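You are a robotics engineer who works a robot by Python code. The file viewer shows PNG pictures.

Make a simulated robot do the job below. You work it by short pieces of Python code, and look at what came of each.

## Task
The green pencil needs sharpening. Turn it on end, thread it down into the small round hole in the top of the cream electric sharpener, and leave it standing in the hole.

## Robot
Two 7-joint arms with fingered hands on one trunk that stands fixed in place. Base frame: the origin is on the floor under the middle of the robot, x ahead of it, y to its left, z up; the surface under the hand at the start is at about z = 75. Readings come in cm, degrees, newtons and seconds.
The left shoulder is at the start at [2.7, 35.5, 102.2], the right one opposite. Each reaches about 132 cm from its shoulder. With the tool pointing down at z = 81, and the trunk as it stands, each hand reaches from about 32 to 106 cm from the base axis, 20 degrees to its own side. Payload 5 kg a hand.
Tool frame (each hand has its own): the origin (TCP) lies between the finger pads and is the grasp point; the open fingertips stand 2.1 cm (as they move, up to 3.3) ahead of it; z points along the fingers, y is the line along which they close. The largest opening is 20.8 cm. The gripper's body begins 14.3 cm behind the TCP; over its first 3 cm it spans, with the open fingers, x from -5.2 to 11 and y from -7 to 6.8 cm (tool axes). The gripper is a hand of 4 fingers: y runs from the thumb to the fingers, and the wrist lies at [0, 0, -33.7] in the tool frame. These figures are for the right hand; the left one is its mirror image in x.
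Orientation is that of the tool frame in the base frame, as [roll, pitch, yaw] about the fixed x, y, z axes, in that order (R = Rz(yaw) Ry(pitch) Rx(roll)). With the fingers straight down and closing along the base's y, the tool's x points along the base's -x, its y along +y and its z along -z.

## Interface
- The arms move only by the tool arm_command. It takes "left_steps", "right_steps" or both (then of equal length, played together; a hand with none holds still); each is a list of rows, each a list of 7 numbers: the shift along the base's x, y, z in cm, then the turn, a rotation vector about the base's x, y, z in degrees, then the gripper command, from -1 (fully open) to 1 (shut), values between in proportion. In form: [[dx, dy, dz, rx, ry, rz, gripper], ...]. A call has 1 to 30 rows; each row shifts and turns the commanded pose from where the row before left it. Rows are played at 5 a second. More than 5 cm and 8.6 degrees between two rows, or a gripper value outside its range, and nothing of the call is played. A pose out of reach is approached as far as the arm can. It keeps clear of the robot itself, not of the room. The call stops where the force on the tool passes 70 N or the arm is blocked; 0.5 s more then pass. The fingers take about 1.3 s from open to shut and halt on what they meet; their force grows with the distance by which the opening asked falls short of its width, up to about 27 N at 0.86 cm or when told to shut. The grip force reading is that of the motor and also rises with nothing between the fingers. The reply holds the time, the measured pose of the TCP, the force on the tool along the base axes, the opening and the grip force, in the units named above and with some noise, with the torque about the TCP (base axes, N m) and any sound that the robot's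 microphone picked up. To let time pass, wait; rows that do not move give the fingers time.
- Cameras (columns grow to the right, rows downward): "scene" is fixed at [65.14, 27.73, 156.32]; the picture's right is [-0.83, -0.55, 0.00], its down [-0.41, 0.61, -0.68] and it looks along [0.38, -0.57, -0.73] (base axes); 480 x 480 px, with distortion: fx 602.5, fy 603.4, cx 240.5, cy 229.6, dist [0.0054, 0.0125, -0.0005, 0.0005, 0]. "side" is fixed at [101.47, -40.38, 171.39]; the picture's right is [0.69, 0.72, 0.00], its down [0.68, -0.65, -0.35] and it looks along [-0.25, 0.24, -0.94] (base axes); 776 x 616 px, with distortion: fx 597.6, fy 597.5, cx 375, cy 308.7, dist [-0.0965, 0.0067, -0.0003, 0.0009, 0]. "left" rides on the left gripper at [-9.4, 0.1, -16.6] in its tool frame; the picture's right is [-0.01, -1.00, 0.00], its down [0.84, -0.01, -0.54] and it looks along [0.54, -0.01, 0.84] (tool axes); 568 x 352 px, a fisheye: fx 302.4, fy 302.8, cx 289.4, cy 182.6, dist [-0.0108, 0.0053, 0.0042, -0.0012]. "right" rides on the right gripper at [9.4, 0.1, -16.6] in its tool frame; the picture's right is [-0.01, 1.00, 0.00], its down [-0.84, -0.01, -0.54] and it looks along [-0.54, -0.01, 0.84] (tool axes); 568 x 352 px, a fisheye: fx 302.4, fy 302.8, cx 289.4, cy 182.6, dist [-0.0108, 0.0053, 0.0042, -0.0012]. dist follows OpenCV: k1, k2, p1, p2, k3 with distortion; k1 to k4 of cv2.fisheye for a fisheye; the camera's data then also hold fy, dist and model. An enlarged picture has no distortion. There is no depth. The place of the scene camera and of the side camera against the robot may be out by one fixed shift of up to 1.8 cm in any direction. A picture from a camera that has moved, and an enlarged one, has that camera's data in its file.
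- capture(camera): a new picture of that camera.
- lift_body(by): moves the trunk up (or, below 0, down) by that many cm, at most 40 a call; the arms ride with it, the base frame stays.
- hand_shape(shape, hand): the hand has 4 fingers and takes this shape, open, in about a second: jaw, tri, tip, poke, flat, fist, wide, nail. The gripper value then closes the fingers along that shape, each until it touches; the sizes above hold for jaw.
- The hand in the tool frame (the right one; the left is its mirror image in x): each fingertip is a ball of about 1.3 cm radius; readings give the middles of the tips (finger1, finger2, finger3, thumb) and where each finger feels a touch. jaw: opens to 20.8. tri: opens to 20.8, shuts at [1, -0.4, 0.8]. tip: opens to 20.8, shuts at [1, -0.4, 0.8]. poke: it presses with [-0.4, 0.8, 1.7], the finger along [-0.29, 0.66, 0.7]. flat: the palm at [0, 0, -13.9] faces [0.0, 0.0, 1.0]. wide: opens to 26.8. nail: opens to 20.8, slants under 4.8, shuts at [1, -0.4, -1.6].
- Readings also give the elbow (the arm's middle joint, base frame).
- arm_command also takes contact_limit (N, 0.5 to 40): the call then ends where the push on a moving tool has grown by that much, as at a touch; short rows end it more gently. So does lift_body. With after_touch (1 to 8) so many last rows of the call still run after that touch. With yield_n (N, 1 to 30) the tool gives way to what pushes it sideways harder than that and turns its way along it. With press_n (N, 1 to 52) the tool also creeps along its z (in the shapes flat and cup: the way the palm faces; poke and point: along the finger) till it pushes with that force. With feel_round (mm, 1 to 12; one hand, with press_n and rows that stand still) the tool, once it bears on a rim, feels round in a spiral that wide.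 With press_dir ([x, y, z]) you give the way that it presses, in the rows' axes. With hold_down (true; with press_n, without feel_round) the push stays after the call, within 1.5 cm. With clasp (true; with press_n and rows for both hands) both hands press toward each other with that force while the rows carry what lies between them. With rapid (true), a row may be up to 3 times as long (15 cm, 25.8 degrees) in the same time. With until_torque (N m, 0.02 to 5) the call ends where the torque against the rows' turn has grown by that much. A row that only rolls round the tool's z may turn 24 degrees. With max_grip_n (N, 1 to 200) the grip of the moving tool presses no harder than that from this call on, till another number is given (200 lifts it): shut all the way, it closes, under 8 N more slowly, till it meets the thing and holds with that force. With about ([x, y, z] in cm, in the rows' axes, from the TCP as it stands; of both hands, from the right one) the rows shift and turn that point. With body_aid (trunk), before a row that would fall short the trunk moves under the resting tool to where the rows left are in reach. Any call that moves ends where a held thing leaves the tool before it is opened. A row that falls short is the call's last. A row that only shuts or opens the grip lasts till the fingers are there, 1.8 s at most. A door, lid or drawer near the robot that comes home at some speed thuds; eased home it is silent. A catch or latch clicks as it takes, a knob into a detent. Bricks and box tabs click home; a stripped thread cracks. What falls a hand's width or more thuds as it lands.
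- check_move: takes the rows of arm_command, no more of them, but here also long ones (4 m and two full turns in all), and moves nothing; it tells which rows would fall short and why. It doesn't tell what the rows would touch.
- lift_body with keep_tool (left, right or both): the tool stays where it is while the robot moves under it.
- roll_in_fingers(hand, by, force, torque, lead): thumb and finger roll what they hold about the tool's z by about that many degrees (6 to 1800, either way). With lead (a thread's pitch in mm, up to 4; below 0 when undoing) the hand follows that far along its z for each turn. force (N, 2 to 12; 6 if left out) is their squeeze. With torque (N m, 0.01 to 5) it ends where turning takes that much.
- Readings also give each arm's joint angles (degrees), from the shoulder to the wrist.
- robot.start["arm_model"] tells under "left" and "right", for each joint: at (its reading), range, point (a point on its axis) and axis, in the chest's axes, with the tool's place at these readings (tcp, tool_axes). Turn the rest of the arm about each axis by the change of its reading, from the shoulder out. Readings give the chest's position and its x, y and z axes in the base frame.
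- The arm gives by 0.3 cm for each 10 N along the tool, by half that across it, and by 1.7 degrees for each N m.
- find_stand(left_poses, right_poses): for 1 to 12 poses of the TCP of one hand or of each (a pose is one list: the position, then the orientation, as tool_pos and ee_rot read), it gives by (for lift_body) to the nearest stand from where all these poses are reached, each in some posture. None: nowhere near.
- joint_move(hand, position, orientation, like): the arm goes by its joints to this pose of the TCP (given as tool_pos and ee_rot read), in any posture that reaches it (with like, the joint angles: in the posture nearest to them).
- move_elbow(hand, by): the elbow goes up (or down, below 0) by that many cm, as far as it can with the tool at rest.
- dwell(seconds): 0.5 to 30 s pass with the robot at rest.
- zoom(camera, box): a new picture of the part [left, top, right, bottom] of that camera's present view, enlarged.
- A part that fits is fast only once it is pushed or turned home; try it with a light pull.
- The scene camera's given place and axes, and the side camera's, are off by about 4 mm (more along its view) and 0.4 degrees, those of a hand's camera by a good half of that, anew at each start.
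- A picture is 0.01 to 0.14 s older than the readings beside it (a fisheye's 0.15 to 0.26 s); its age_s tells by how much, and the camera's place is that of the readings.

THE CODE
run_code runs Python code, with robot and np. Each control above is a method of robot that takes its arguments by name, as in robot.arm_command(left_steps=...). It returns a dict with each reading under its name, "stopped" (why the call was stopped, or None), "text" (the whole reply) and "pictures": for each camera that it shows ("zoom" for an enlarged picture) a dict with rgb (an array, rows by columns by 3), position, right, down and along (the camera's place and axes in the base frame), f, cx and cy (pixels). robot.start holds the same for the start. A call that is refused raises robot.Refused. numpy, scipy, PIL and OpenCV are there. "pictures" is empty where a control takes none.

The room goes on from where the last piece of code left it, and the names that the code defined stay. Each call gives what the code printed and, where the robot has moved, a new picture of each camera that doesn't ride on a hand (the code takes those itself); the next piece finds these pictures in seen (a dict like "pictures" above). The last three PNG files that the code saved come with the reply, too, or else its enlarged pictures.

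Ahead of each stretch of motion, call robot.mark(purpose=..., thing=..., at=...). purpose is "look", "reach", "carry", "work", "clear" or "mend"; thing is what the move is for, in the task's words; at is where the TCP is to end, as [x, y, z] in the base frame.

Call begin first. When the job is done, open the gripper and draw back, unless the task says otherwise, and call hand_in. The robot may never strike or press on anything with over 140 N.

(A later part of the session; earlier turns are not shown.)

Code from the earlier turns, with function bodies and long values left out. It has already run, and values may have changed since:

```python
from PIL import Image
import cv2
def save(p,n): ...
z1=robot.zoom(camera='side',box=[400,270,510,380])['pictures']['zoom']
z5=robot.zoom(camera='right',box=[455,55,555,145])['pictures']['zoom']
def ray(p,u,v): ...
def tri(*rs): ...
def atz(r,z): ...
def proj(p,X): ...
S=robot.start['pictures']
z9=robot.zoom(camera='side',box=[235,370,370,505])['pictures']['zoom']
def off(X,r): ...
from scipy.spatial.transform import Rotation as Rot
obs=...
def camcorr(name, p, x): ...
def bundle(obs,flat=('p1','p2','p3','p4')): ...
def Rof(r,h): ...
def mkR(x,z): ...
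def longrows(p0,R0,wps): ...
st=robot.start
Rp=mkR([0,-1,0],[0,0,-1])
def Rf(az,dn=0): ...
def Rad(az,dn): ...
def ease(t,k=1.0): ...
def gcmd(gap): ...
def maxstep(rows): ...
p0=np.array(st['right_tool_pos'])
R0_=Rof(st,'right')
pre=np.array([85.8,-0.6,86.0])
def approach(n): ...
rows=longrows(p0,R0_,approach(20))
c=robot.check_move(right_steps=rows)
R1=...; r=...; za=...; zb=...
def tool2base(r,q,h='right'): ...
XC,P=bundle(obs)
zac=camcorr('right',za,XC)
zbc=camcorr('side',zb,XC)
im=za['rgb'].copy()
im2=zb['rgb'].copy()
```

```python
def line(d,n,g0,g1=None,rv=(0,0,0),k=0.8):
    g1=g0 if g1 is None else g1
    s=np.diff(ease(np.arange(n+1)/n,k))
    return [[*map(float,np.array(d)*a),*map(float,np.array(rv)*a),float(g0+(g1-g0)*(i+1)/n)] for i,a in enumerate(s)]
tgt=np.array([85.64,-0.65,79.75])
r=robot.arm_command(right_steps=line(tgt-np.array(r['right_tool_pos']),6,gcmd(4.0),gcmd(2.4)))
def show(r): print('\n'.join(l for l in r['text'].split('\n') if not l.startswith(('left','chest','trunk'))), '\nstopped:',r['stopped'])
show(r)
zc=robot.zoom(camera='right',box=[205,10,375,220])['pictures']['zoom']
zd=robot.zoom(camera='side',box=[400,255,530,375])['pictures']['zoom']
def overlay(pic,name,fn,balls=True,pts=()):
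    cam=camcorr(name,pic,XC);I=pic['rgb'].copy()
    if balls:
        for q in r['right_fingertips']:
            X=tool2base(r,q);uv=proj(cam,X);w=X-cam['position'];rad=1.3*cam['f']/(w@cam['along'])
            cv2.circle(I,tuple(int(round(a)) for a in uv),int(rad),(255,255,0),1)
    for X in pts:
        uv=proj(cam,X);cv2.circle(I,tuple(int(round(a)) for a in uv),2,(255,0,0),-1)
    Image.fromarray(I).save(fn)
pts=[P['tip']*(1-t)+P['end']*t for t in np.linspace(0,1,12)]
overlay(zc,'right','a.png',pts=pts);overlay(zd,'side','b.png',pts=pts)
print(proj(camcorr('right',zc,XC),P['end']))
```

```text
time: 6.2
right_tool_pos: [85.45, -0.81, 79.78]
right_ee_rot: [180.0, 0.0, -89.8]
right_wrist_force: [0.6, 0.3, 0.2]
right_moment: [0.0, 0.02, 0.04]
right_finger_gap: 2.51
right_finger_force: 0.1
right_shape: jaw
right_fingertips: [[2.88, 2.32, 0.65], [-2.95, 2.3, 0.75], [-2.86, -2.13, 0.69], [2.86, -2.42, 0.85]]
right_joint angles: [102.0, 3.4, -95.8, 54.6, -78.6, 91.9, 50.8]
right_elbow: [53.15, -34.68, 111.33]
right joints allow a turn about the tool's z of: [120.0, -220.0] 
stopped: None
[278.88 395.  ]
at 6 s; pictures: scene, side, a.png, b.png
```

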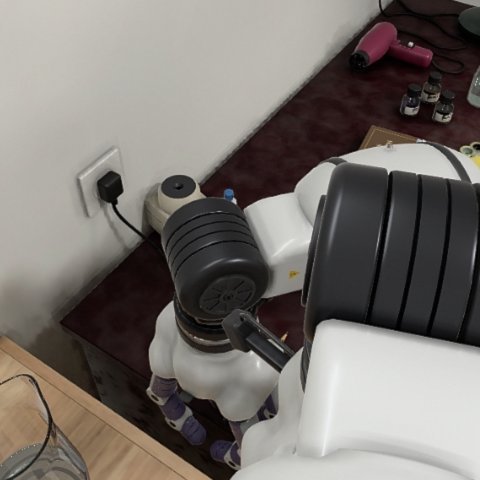

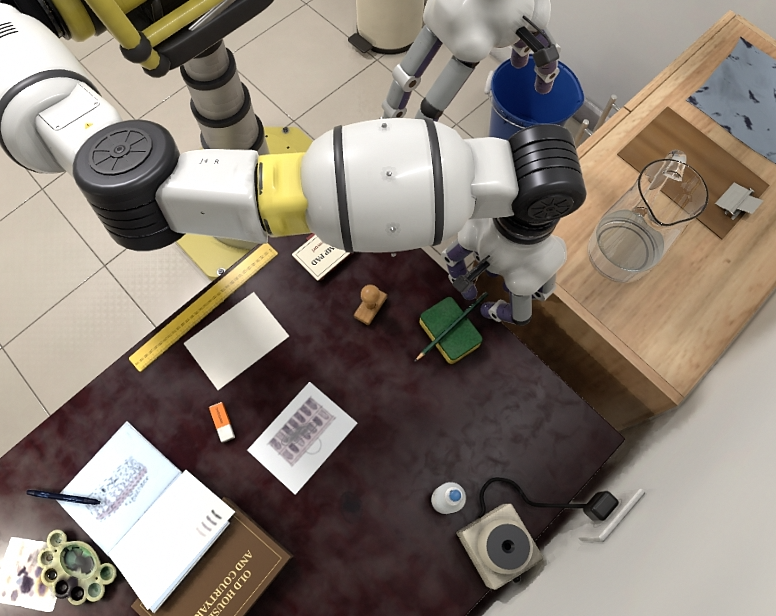

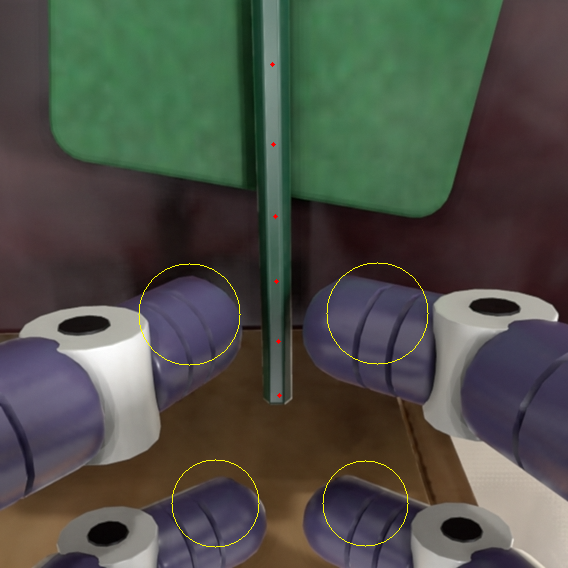

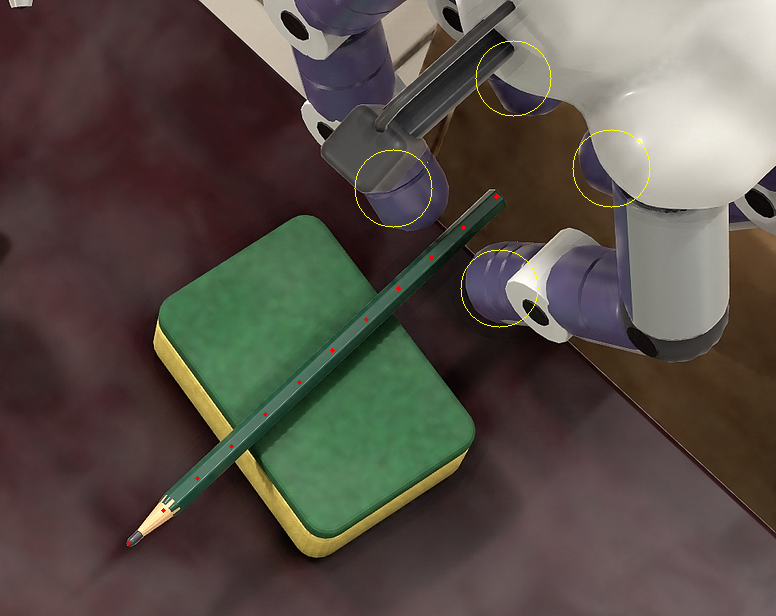

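```python
cs=[robot.capture(camera='right') for i in range(8)]
print(cs[0].keys())
for c in cs: print(c['pictures']['right']['position'],c['pictures']['right']['along'].round(4)*100,c.get('right_tool_pos'),c.get('right_finger_gap'),c.get('time'))
print(zc['position'],za['position'],R1['position'])
ze=robot.zoom(camera='right',box=[235,80,345,190])['pictures']['zoom'];save(ze,'a.png');print({a:b for a,b in ze.items() if a!='rgb'})
save(cs[0]['pictures']['right'],'b.png')
```

```text
dict_keys(['stopped', 'text', 'taken', 'pictures'])
[85.41 -9.94 96.5 ] [  0.71  53.72 -84.35] None None None
[85.41 -9.94 96.5 ] [  0.71  53.72 -84.35] None None None
[85.41 -9.94 96.5 ] [  0.71  53.72 -84.35] None None None
[85.41 -9.94 96.5 ] [  0.71  53.72 -84.35] None None None
[85.41 -9.94 96.5 ] [  0.71  53.72 -84.35] None None None
[85.41 -9.94 96.5 ] [  0.71  53.72 -84.35] None None None
[85.41 -9.94 96.5 ] [  0.71  53.72 -84.35] None None None
[85.41 -9.94 96.5 ] [  0.71  53.72 -84.35] None None None
[85.41 -9.94 96.5 ] [ 85.79  -9.98 102.67] [ 85.79  -9.98 102.67]
{'position': array([85.41, -9.94, 96.5 ]), 'right': array([-1.  ,  0.01, -0.  ]), 'down': array([0.01, 0.84, 0.54]), 'along': array([ 0.01,  0.54, -0.84]), 'f': 1481.8, 'cx': 280.5, 'cy': 530.4, 'age_s': 0.201}
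at 6 s; pictures: a.png, b.png
```

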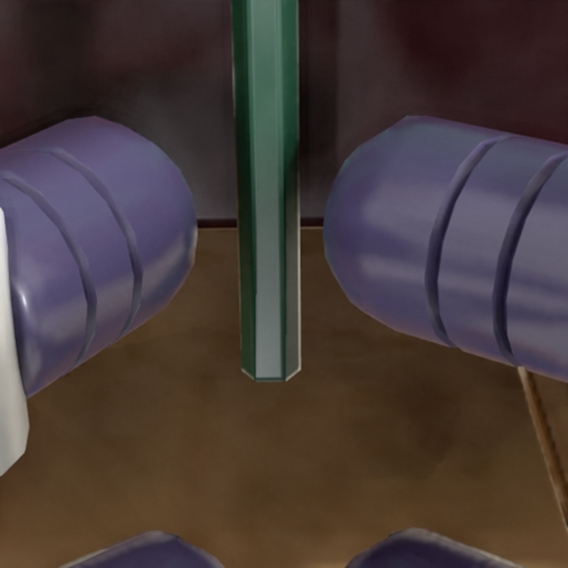

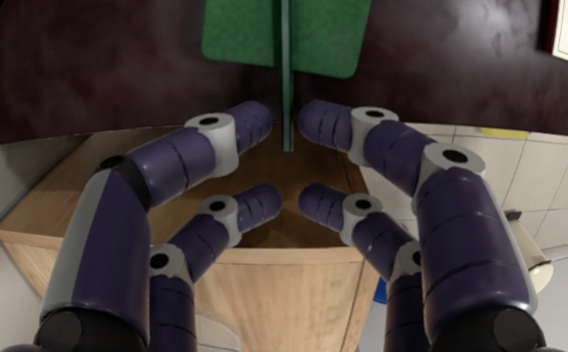

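```python
zec=camcorr('right',ze,XC)
print(tri(ray(zac,290.5,317),ray(zec,271,372)), tri(ray(zec,271,372),ray(camcorr('right',z5,XC),407,286)), tri(ray(zec,271,372),ray(camcorr('side',z1,XC),566,130)))
obs['end'].append(('right',ze,271,372))
XC,P=bundle(obs)
zec=camcorr('right',ze,XC)
# tip balls (centre estimated from outline) on the plane tool x = 2.9
tcp=np.array(ze['position'])-Rof(r,'right').apply([9.4,0.1,-16.6]);print('tcp from cam',tcp)
for uv in [(97,222),(424,220)]:
    o,d=ray(zec,*uv);print([ (o+d*(yy-o[1])/d[1]).round(2) for yy in (tcp[1]-2.9,)], atz((o,d),tcp[2]-0.8))
print('width',np.linalg.norm(atz(ray(zec,241,372),P['end'][2])-atz(ray(zec,301,372),P['end'][2])))
```

```text
(array([85.64, -1.77, 80.01]), [0.01, 0.01]) (array([85.68, -1.2 , 78.84]), [0.01, 0.01]) (array([85.68, -1.26, 78.92]), [0.03, 0.03])
cost 16.685103560380934 shift [-1.41 -0.32 -0.17] [0.31 0.31 0.4 ]
[[-0.23 -0.19 -0.29  0.04  0.04 -0.25]
 [-0.17  0.09  0.43  0.03  0.04 -0.34]
 [ 0.05 -0.05  0.01 -0.04  0.05  0.1 ]
 [ 0.03  0.13  0.1  -0.09  0.    0.06]]
tip [ 85.65 -18.46  79.15] [0.1  0.09 0.25]
end [85.56 -1.47 79.27] [0.09 0.11 0.25]
hole [114.07 -29.14  85.74] [0.22 0.11 0.26]
cap [104.16 -29.91  89.09] [0.17 0.1  0.24]
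p1 [ 75.72 -32.6   75.43] [0.09 0.09 0.3 ]
p2 [ 86.15 -31.47  75.43] [0.12 0.1  0.3 ]
p3 [ 87.73 -46.17  75.43] [0.13 0.13 0.3 ]
p4 [ 77.3  -47.27  75.43] [0.1  0.13 0.3 ]
s1 [56.72 -9.87 76.93] [0.15 0.11 0.32]
s2 [63.57 -9.81 76.85] [0.12 0.11 0.31]
s3 [ 63.61 -19.93  76.78] [0.12 0.1  0.29]
knob [ 73.11 -16.39  81.39] [0.08 0.1  0.22]
tc [117.99  -1.97  75.52] [0.24 0.17 0.33]
tcp from cam [85.48 -0.54 79.9 ]
[array([87.67, -3.44, 79.15])] [87.68 -3.42 79.1 ]
[array([83.68, -3.44, 79.22])] [83.67 -3.4  79.1 ]
width 0.7729314884348385
at 6 s; pictures: none, as the robot has not moved
```

```python
r=robot.arm_command(right_steps=[[0,0,0,0,0,0,1.0]],max_grip_n=20);show(r)
zf=robot.zoom(camera='right',box=[235,80,345,190])['pictures']['zoom'];save(zf,'a.png')
zg=robot.zoom(camera='side',box=[400,255,530,375])['pictures']['zoom']
pts=[P['tip']*(1-t)+P['end']*t for t in np.linspace(0,1,12)]
overlay(zg,'side','b.png',pts=pts)
```

```text
time: 7.5
right_tool_pos: [85.44, -0.81, 79.75]
right_ee_rot: [180.0, 0.0, -89.8]
right_wrist_force: [-0.6, 0.2, -0.2]
right_mean force: [0.06, -0.04, 0.12]
right_moment: [-0.02, -0.01, 0.02]
right_finger_gap: 0.01
right_finger_force: 20.1
right_shape: jaw
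right_fingertips: [[2.89, 1.44, 0.84], [-2.89, 1.0, 0.64], [-2.87, -0.98, 0.73], [2.82, -1.07, 0.89]]
right_touch: [[2.93, 0.55, 1.18], -, -, [2.92, -0.18, 1.26]]
right_joint angles: [102.0, 3.4, -95.8, 54.6, -78.5, 91.9, 50.7]
right_elbow: [52.98, -34.88, 111.22]
right joints allow a turn about the tool's z of: [120.0, -220.0] 
stopped: None
at 7 s; pictures: scene, side, a.png, b.png
```

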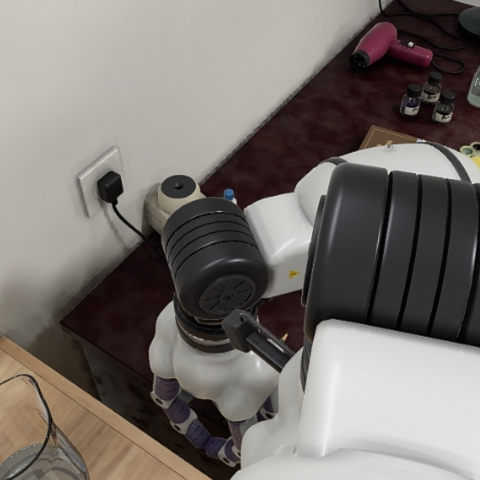

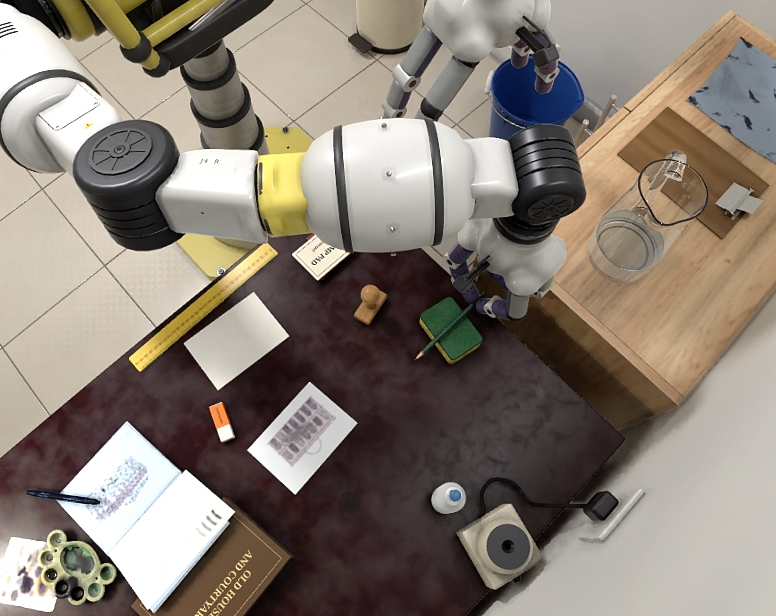

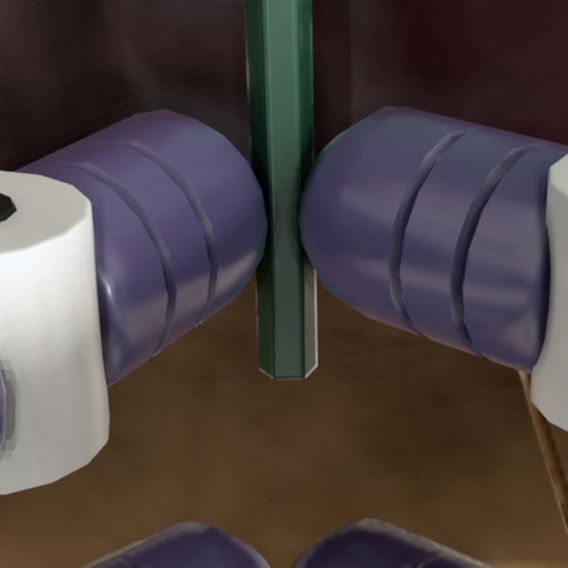

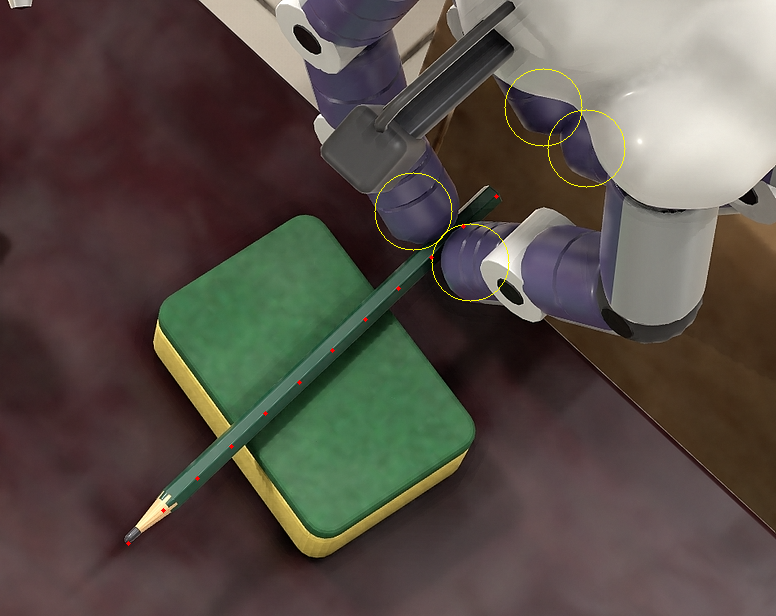

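```python
robot.mark(purpose='carry',thing='green pencil',at=[113.1,-29.6,99.5])
r=robot.arm_command(right_steps=line([0,0,5.0],6,1.0));show(r)
zh=robot.zoom(camera='right',box=[205,0,375,200])['pictures']['zoom'];save(zh,'a.png')
zi=robot.zoom(camera='side',box=[405,255,535,385])['pictures']['zoom']
overlay(zi,'side','b.png',pts=[p+[0,0,5] for p in pts])
zj=robot.zoom(camera='scene',box=[190,290,330,450])['pictures']['zoom']
overlay(zj,'scene','c.png',pts=[p+[0,0,5] for p in pts])
```

```text
time: 9.1
right_tool_pos: [85.48, -0.58, 84.81]
right_ee_rot: [-179.9, 0.0, -89.8]
right_wrist_force: [-0.7, 0.3, -0.1]
right_moment: [0.05, 0.01, -0.01]
right_finger_gap: 0.0
right_finger_force: 19.5
right_shape: jaw
right_fingertips: [[2.87, 0.88, 0.52], [-2.89, 1.0, 0.64], [-2.87, -0.98, 0.73], [2.97, -0.72, 0.65]]
right_joint angles: [104.6, 2.4, -94.4, 52.1, -77.3, 95.0, 49.5]
right_elbow: [52.17, -34.01, 113.49]
right joints allow a turn about the tool's z of: [120.0, -220.0] 
stopped: None
at 9 s; pictures: scene, side, a.png, b.png, c.png
```

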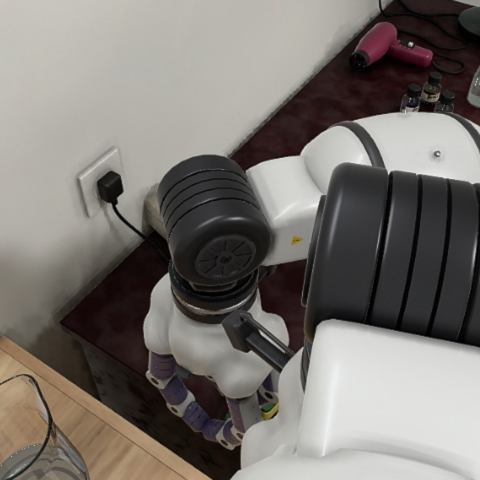

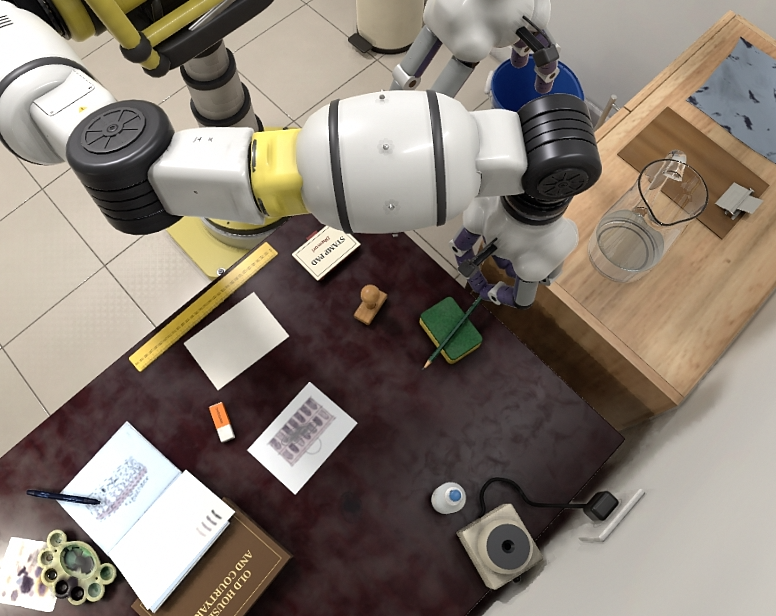

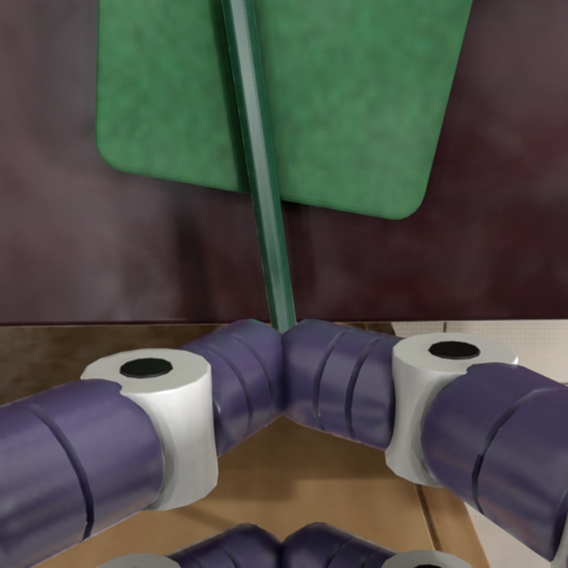

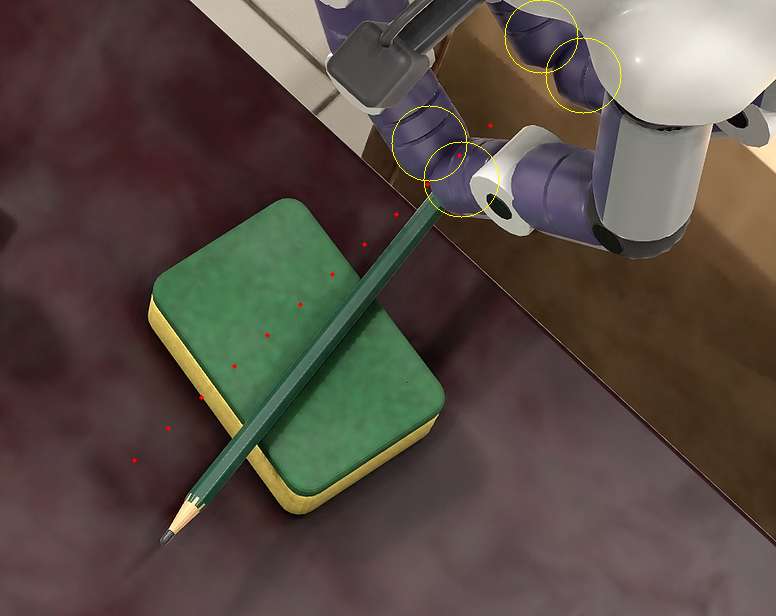

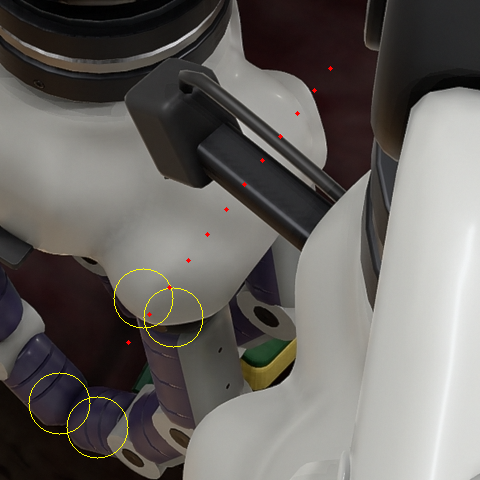

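```python
zk=robot.zoom(camera='side',box=[455,265,535,325])['pictures']['zoom'];save(zk,'a.png')
zl=robot.zoom(camera='scene',box=[165,385,255,460])['pictures']['zoom'];save(zl,'b.png')
zm=robot.zoom(camera='left',box=[410,85,530,205])['pictures']['zoom'];save(zm,'c.png')
```

```text
at 9 s; pictures: a.png, b.png, c.png
```

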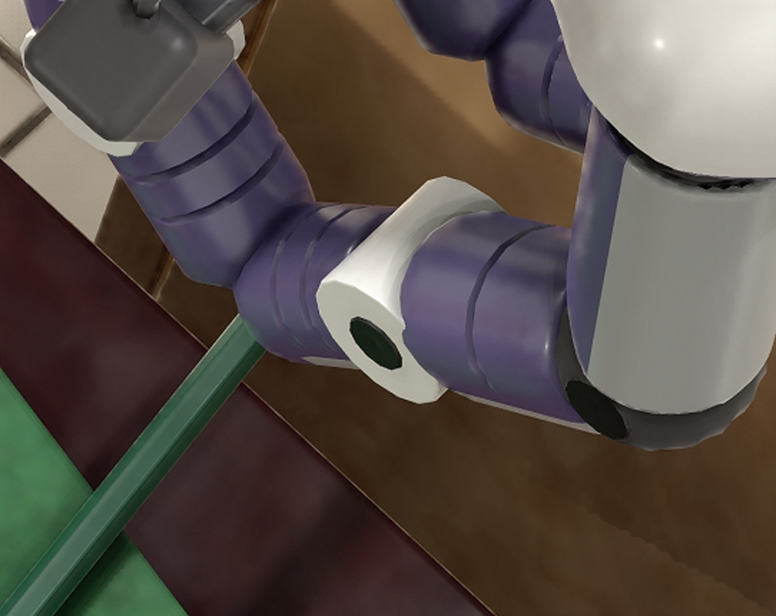

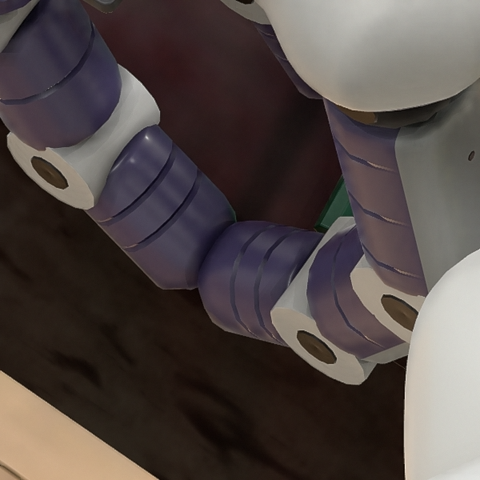

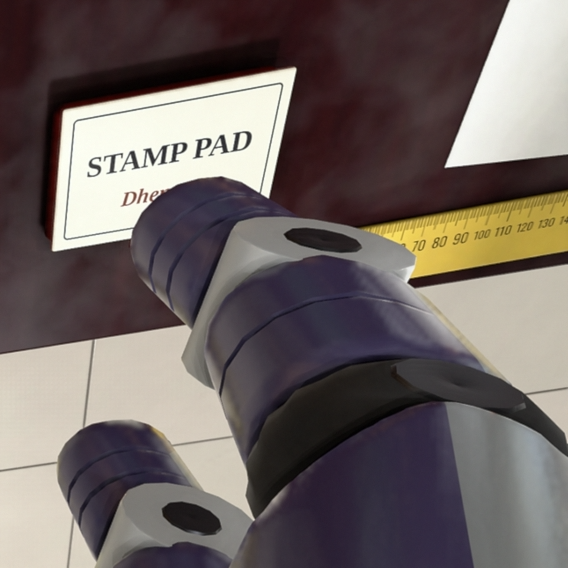

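```python
def crop(p,box,k,fn):
    a=p['rgb'][box[1]:box[3],box[0]:box[2]]
    Image.fromarray(a).resize((a.shape[1]*k,a.shape[0]*k),Image.BICUBIC).save(fn)
crop(z9,(290,0,450,110),5,'a.png')
crop(S['scene'],(370,100,460,185),8,'b.png')
crop(S['side'],(372,85,442,170),8,'c.png')
```

```text
at 9 s; pictures: a.png, b.png, c.png
```

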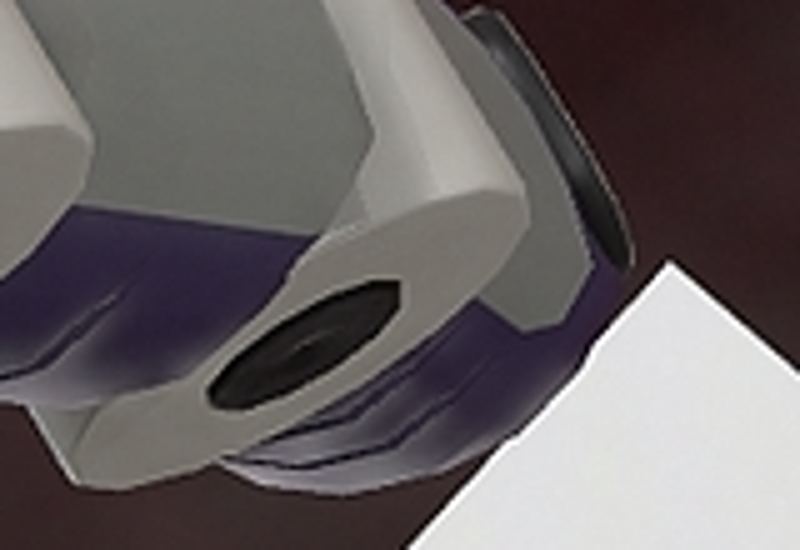

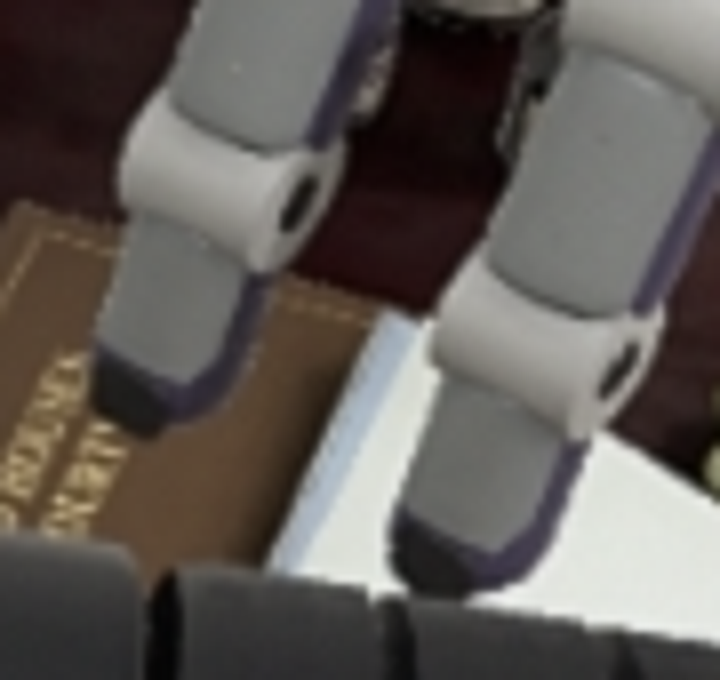

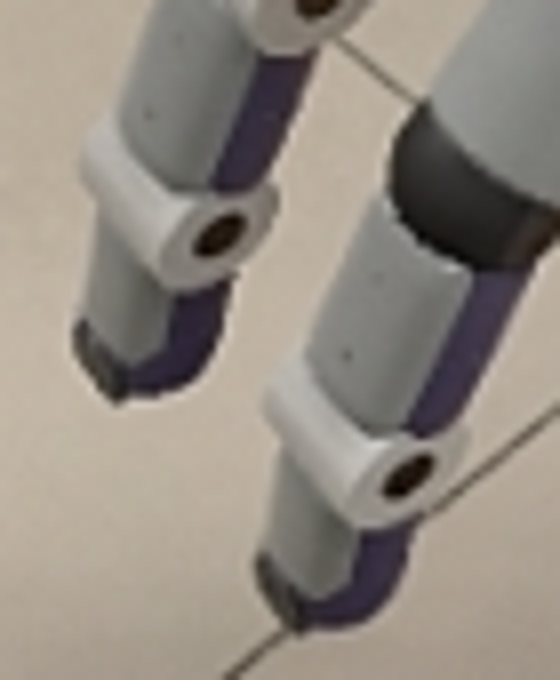

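```python
robot.mark(purpose='mend',thing='green pencil',at=[85.9,-5.4,78.4])
r=robot.hand_shape(shape='nail',hand='right');show(r)
zn=robot.zoom(camera='right',box=[205,0,375,170])['pictures']['zoom'];save(zn,'a.png')
zo=robot.zoom(camera='side',box=[405,270,515,380])['pictures']['zoom'];save(zo,'b.png')
zp=robot.zoom(camera='scene',box=[185,355,285,455])['pictures']['zoom'];save(zp,'c.png')
```

```text
time: 10.0
right_tool_pos: [85.47, -0.59, 84.78]
right_ee_rot: [180.0, 0.0, -89.8]
right_wrist_force: [0.2, -0.1, 0.8]
right_moment: [0.01, 0.02, 0.0]
right_finger_gap: 19.03
right_finger_force: 0.1
right_shape: nail
right_fingertips: [[2.93, 10.85, 1.21], [-2.9, 11.14, 1.07], [-2.92, -11.02, 1.13], [2.93, -10.83, 1.27]]
right_joint angles: [104.6, 2.4, -94.4, 52.1, -77.3, 95.0, 49.5]
right_elbow: [52.17, -34.01, 113.49] 
stopped: None
at 10 s; pictures: scene, side, a.png, b.png, c.png
```

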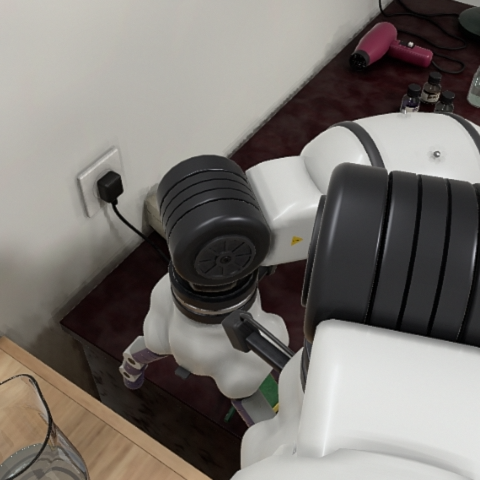

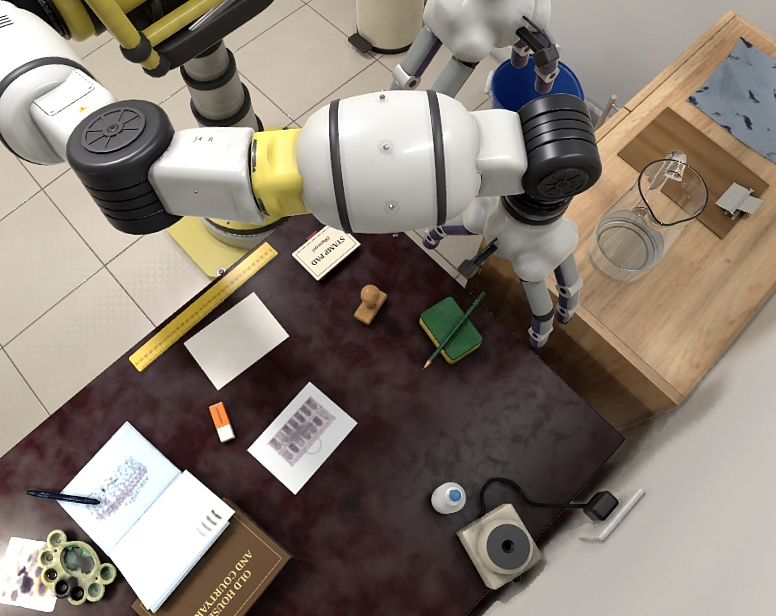

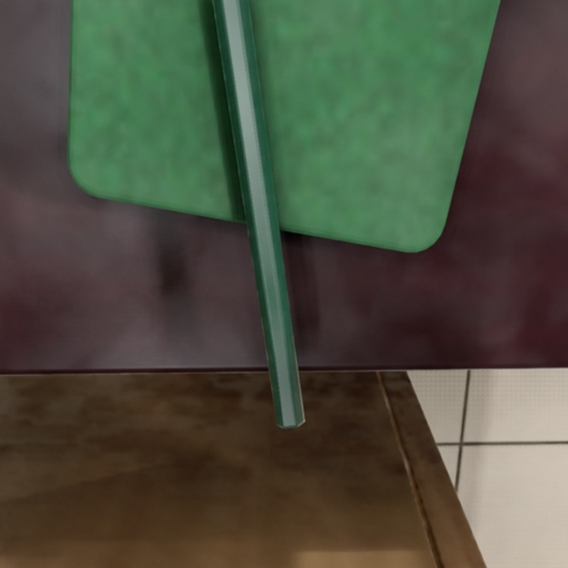

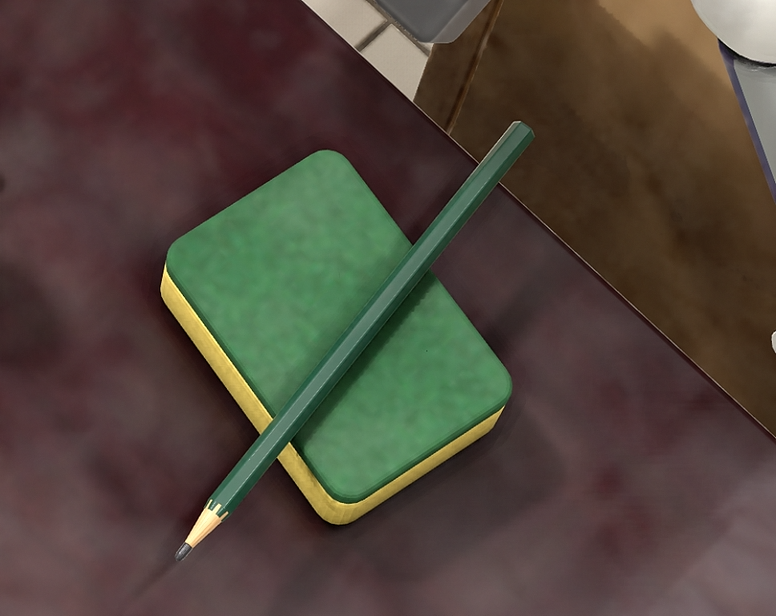

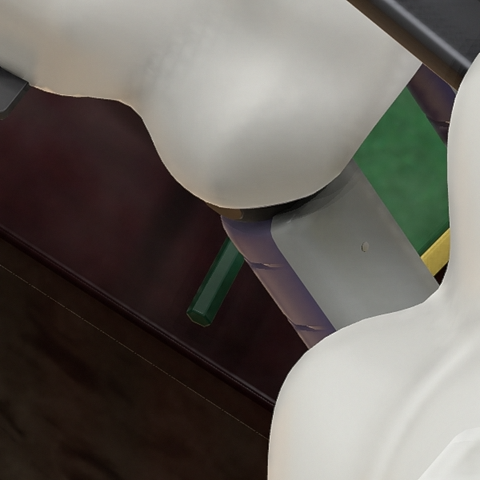

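```python
znc=camcorr('right',zn,XC);zoc=camcorr('side',zo,XC);zpc=camcorr('scene',zp,XC)
e,err=tri(ray(znc,291,423),ray(zoc,526,129),ray(zpc,198,317));print(e,err)
for zz in (78.6,79.0):
    a=atz(ray(znc,291,423),zz);b=atz(ray(znc,234,0),zz);t=atz(ray(zoc,178,558),zz);e2=atz(ray(zoc,526,129),zz)
    print(zz,a,b,np.degrees(np.arctan2(*(b-a)[1::-1])),'side',e2,t,np.degrees(np.arctan2(*(t-e2)[1::-1])),np.linalg.norm(t-e2))
a=atz(ray(znc,291,423),78.8);b=atz(ray(znc,234,0),78.8);u=(b-a)/np.linalg.norm(b-a)
gp=a+u*4.0;print('grip',gp,u)
Rg=mkR(u,[0,0,-1])
rv=np.degrees((Rg*Rof(r,'right').inv()).as_rotvec());print(rv)
d=np.array([gp[0],gp[1],83.0])-np.array(r['right_tool_pos']);print(d)
rows=line(d,8,0,0,rv=rv)
for i,row in enumerate(rows): row[6]=float(-1+(gcmd(1.9)+1)*min(1,(i+1)/5))
s=np.diff(ease(np.clip((np.arange(9)-3)/5,0,1)))
for row,a_ in zip(rows,s): row[2]=float(d[2]*a_)
r=robot.arm_command(right_steps=rows);show(r)
zq=robot.zoom(camera='right',box=[205,30,375,260])['pictures']['zoom'];save(zq,'a.png')
zr=robot.zoom(camera='side',box=[405,265,525,380])['pictures']['zoom'];save(zr,'b.png')
zs=robot.zoom(camera='scene',box=[175,345,285,455])['pictures']['zoom'];save(zs,'c.png')
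```

```text
[85.29 -1.68 79.3 ] [0.06, 0.09, 0.03]
78.6 [85.22 -1.42 78.6 ] [ 86.42 -11.19  78.6 ] -83.02070901654298 side [85.27 -1.36 78.6 ] [ 87.49 -18.4   78.6 ] -82.56937982893854 17.18535099972841
79.0 [85.23 -1.57 79.  ] [ 86.4  -11.17  79.  ] -83.02070901654298 side [85.33 -1.53 79.  ] [ 87.55 -18.5   79.  ] -82.56937982893852 17.111398712403506
grip [85.71 -5.47 78.8 ] [ 0.12 -0.99  0.  ]
[ 0.   -0.    6.78]
[ 0.24 -4.88 -1.78]
time: 12.4
right_tool_pos: [85.7, -5.46, 83.04]
right_ee_rot: [-179.9, 0.1, -83.5]
right_wrist_force: [0.1, 0.1, 0.8]
right_moment: [0.06, 0.04, 0.0]
right_finger_gap: 8.07
right_finger_force: 0.0
right_shape: nail
right_fingertips: [[2.87, 4.63, 0.41], [-2.78, 4.71, 0.4], [-2.9, -4.64, 0.36], [2.95, -5.98, 0.86]]
right_joint angles: [104.3, 8.0, -95.7, 57.8, -77.2, 93.3, 43.0]
right_elbow: [52.47, -38.82, 113.27]
right joints allow a turn about the tool's z of: [130.0, -210.0] 
stopped: None
at 13 s; pictures: scene, side, a.png, b.png, c.png
```

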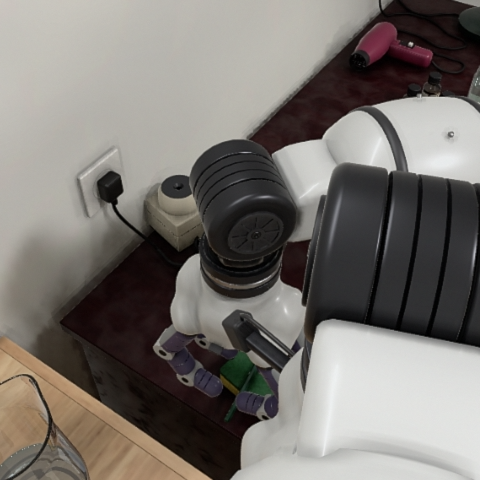

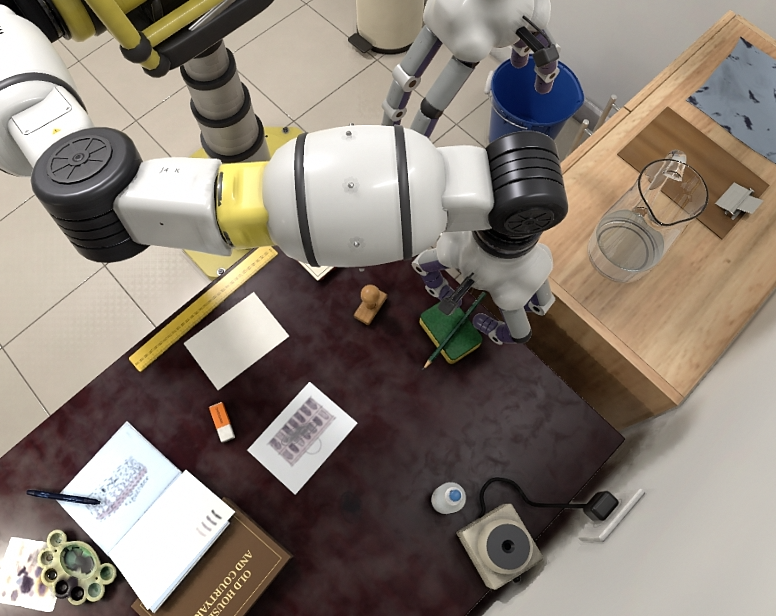

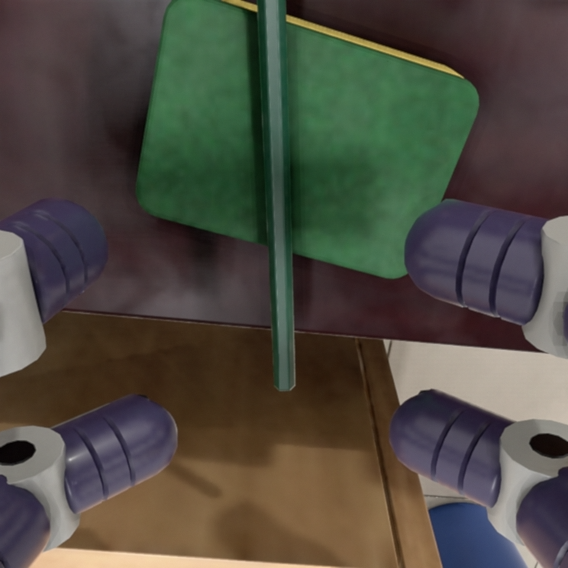

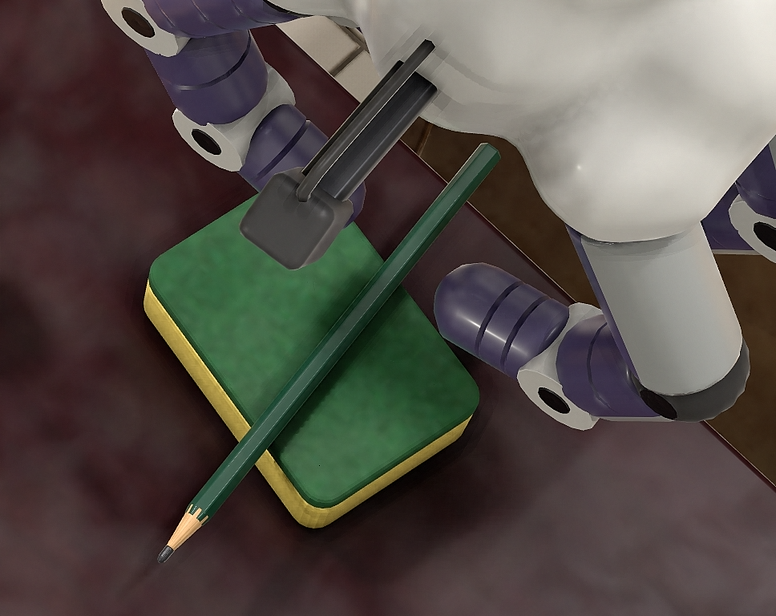

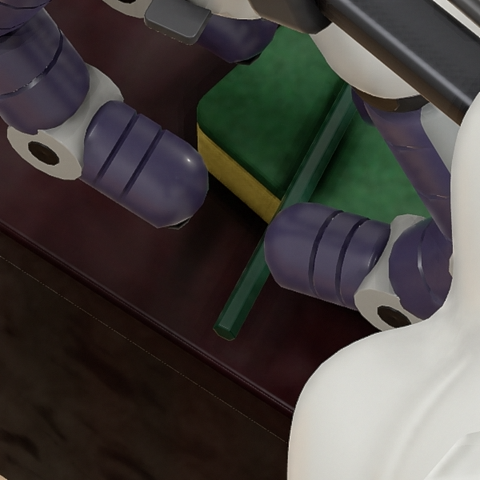

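```python
r=robot.arm_command(right_steps=[[0,0,0,0,0,0,gcmd(1.9)]]*5);show(r)
zq=robot.zoom(camera='right',box=[205,30,375,260])['pictures']['zoom'];save(zq,'a.png')
zr=robot.zoom(camera='side',box=[405,265,525,380])['pictures']['zoom'];save(zr,'b.png')
zs=robot.zoom(camera='scene',box=[175,345,285,455])['pictures']['zoom'];save(zs,'c.png')
```

```text
time: 14.6
right_tool_pos: [85.69, -5.46, 83.07]
right_ee_rot: [-179.9, 0.1, -83.0]
right_wrist_force: [-0.2, -0.4, 0.0]
right_mean force: [0.18, -0.14, 0.03]
right_moment: [-0.01, 0.0, -0.02]
right_finger_gap: 1.83
right_finger_force: 0.1
right_shape: nail
right_fingertips: [[2.84, 2.16, -1.7], [-2.89, 2.24, -1.64], [-2.86, -2.21, -1.57], [2.89, -2.25, -1.63]]
right_joint angles: [104.3, 7.9, -95.7, 57.7, -77.2, 93.4, 42.5]
right_elbow: [52.51, -38.66, 113.27]
right joints allow a turn about the tool's z of: [130.0, -210.0] 
stopped: None
at 15 s; pictures: scene, side, a.png, b.png, c.png
```

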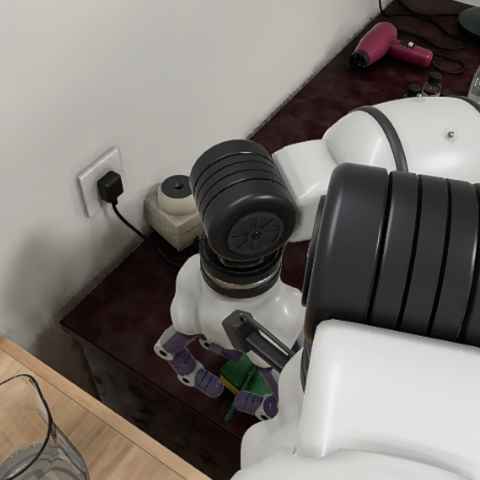

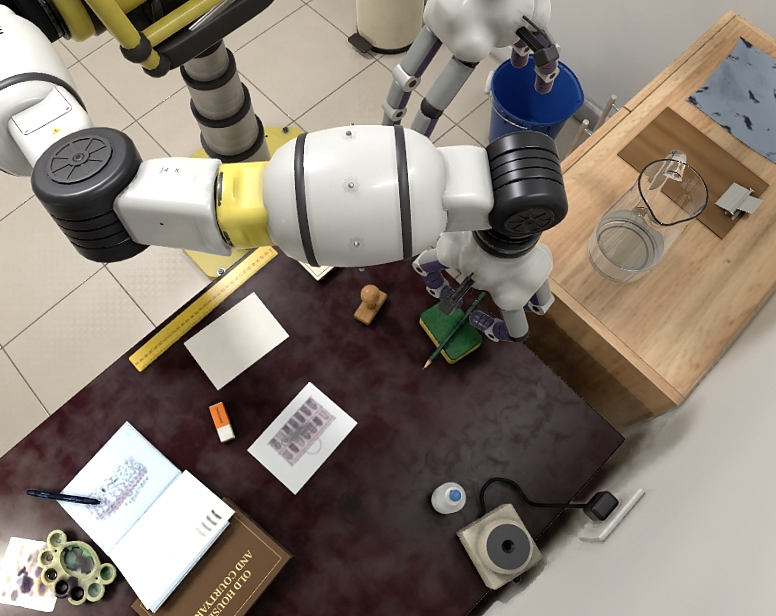

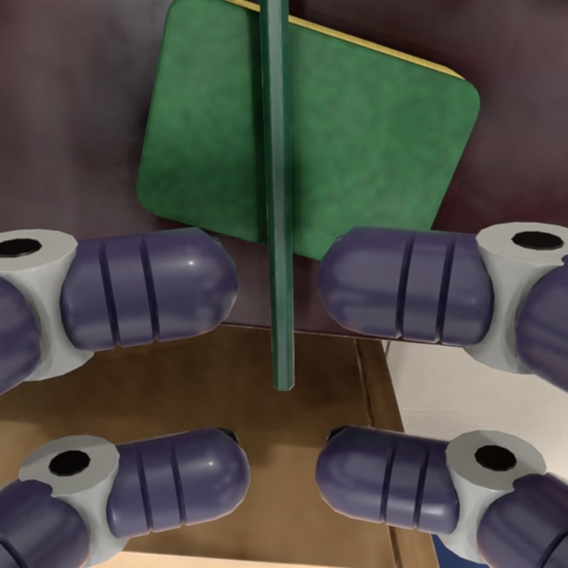

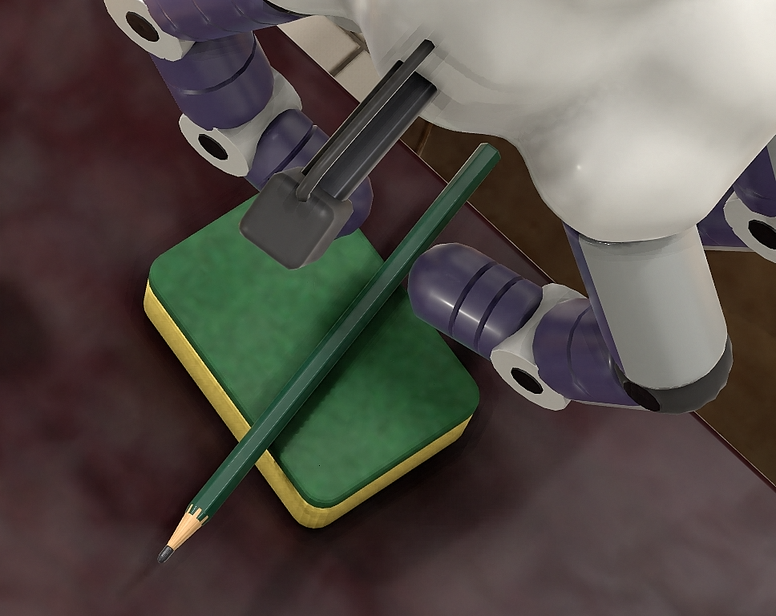

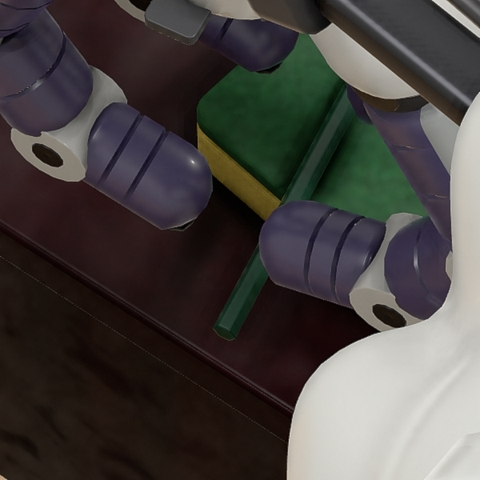

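```python
g=gcmd(1.9)
r=robot.arm_command(right_steps=line([0.0,0,79.3-r['right_tool_pos'][2]],5,g),contact_limit=3);show(r)
r=robot.arm_command(right_steps=[[0,0,0,0,0,0,g]]*6,press_n=3);show(r)
zq=robot.zoom(camera='right',box=[225,60,355,240])['pictures']['zoom'];save(zq,'a.png')
zr=robot.zoom(camera='side',box=[405,265,525,380])['pictures']['zoom'];save(zr,'b.png')
zs=robot.zoom(camera='scene',box=[185,355,285,455])['pictures']['zoom'];save(zs,'c.png')
```

```text
time: 16.5
right_tool_pos: [85.68, -5.75, 79.22]
right_ee_rot: [-180.0, 0.1, -83.0]
right_wrist_force: [0.4, -0.1, -0.3]
right_moment: [0.03, 0.01, -0.01]
right_finger_gap: 1.83
right_finger_force: 0.0
right_shape: nail
right_fingertips: [[2.84, 2.16, -1.7], [-2.89, 2.24, -1.64], [-2.86, -2.21, -1.57], [2.89, -2.25, -1.63]]
right_joint angles: [102.2, 8.6, -96.5, 59.3, -78.4, 91.1, 43.2]
right_elbow: [52.56, -39.63, 111.23]
right joints allow a turn about the tool's z of: [130.0, -210.0] 
stopped: None
time: 18.2
right_tool_pos: [85.77, -5.55, 78.51]
right_ee_rot: [-179.9, 0.1, -83.0]
right_wrist_force: [-0.2, 0.1, 0.6]
right_mean force: [-0.13, 0.29, -0.17]
right_moment: [-0.03, -0.03, 0.01]
right_finger_gap: 1.83
right_finger_force: 0.0
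right_shape: nail
right_fingertips: [[2.84, 2.16, -1.7], [-2.89, 2.24, -1.64], [-2.86, -2.21, -1.57], [2.89, -2.25, -1.63]]
right_joint angles: [101.7, 8.6, -96.7, 59.4, -78.7, 90.7, 43.3]
right_elbow: [52.68, -39.7, 111.01]
right joints allow a turn about the tool's z of: [130.0, -210.0] 
stopped: None
at 18 s; pictures: scene, side, a.png, b.png, c.png
```

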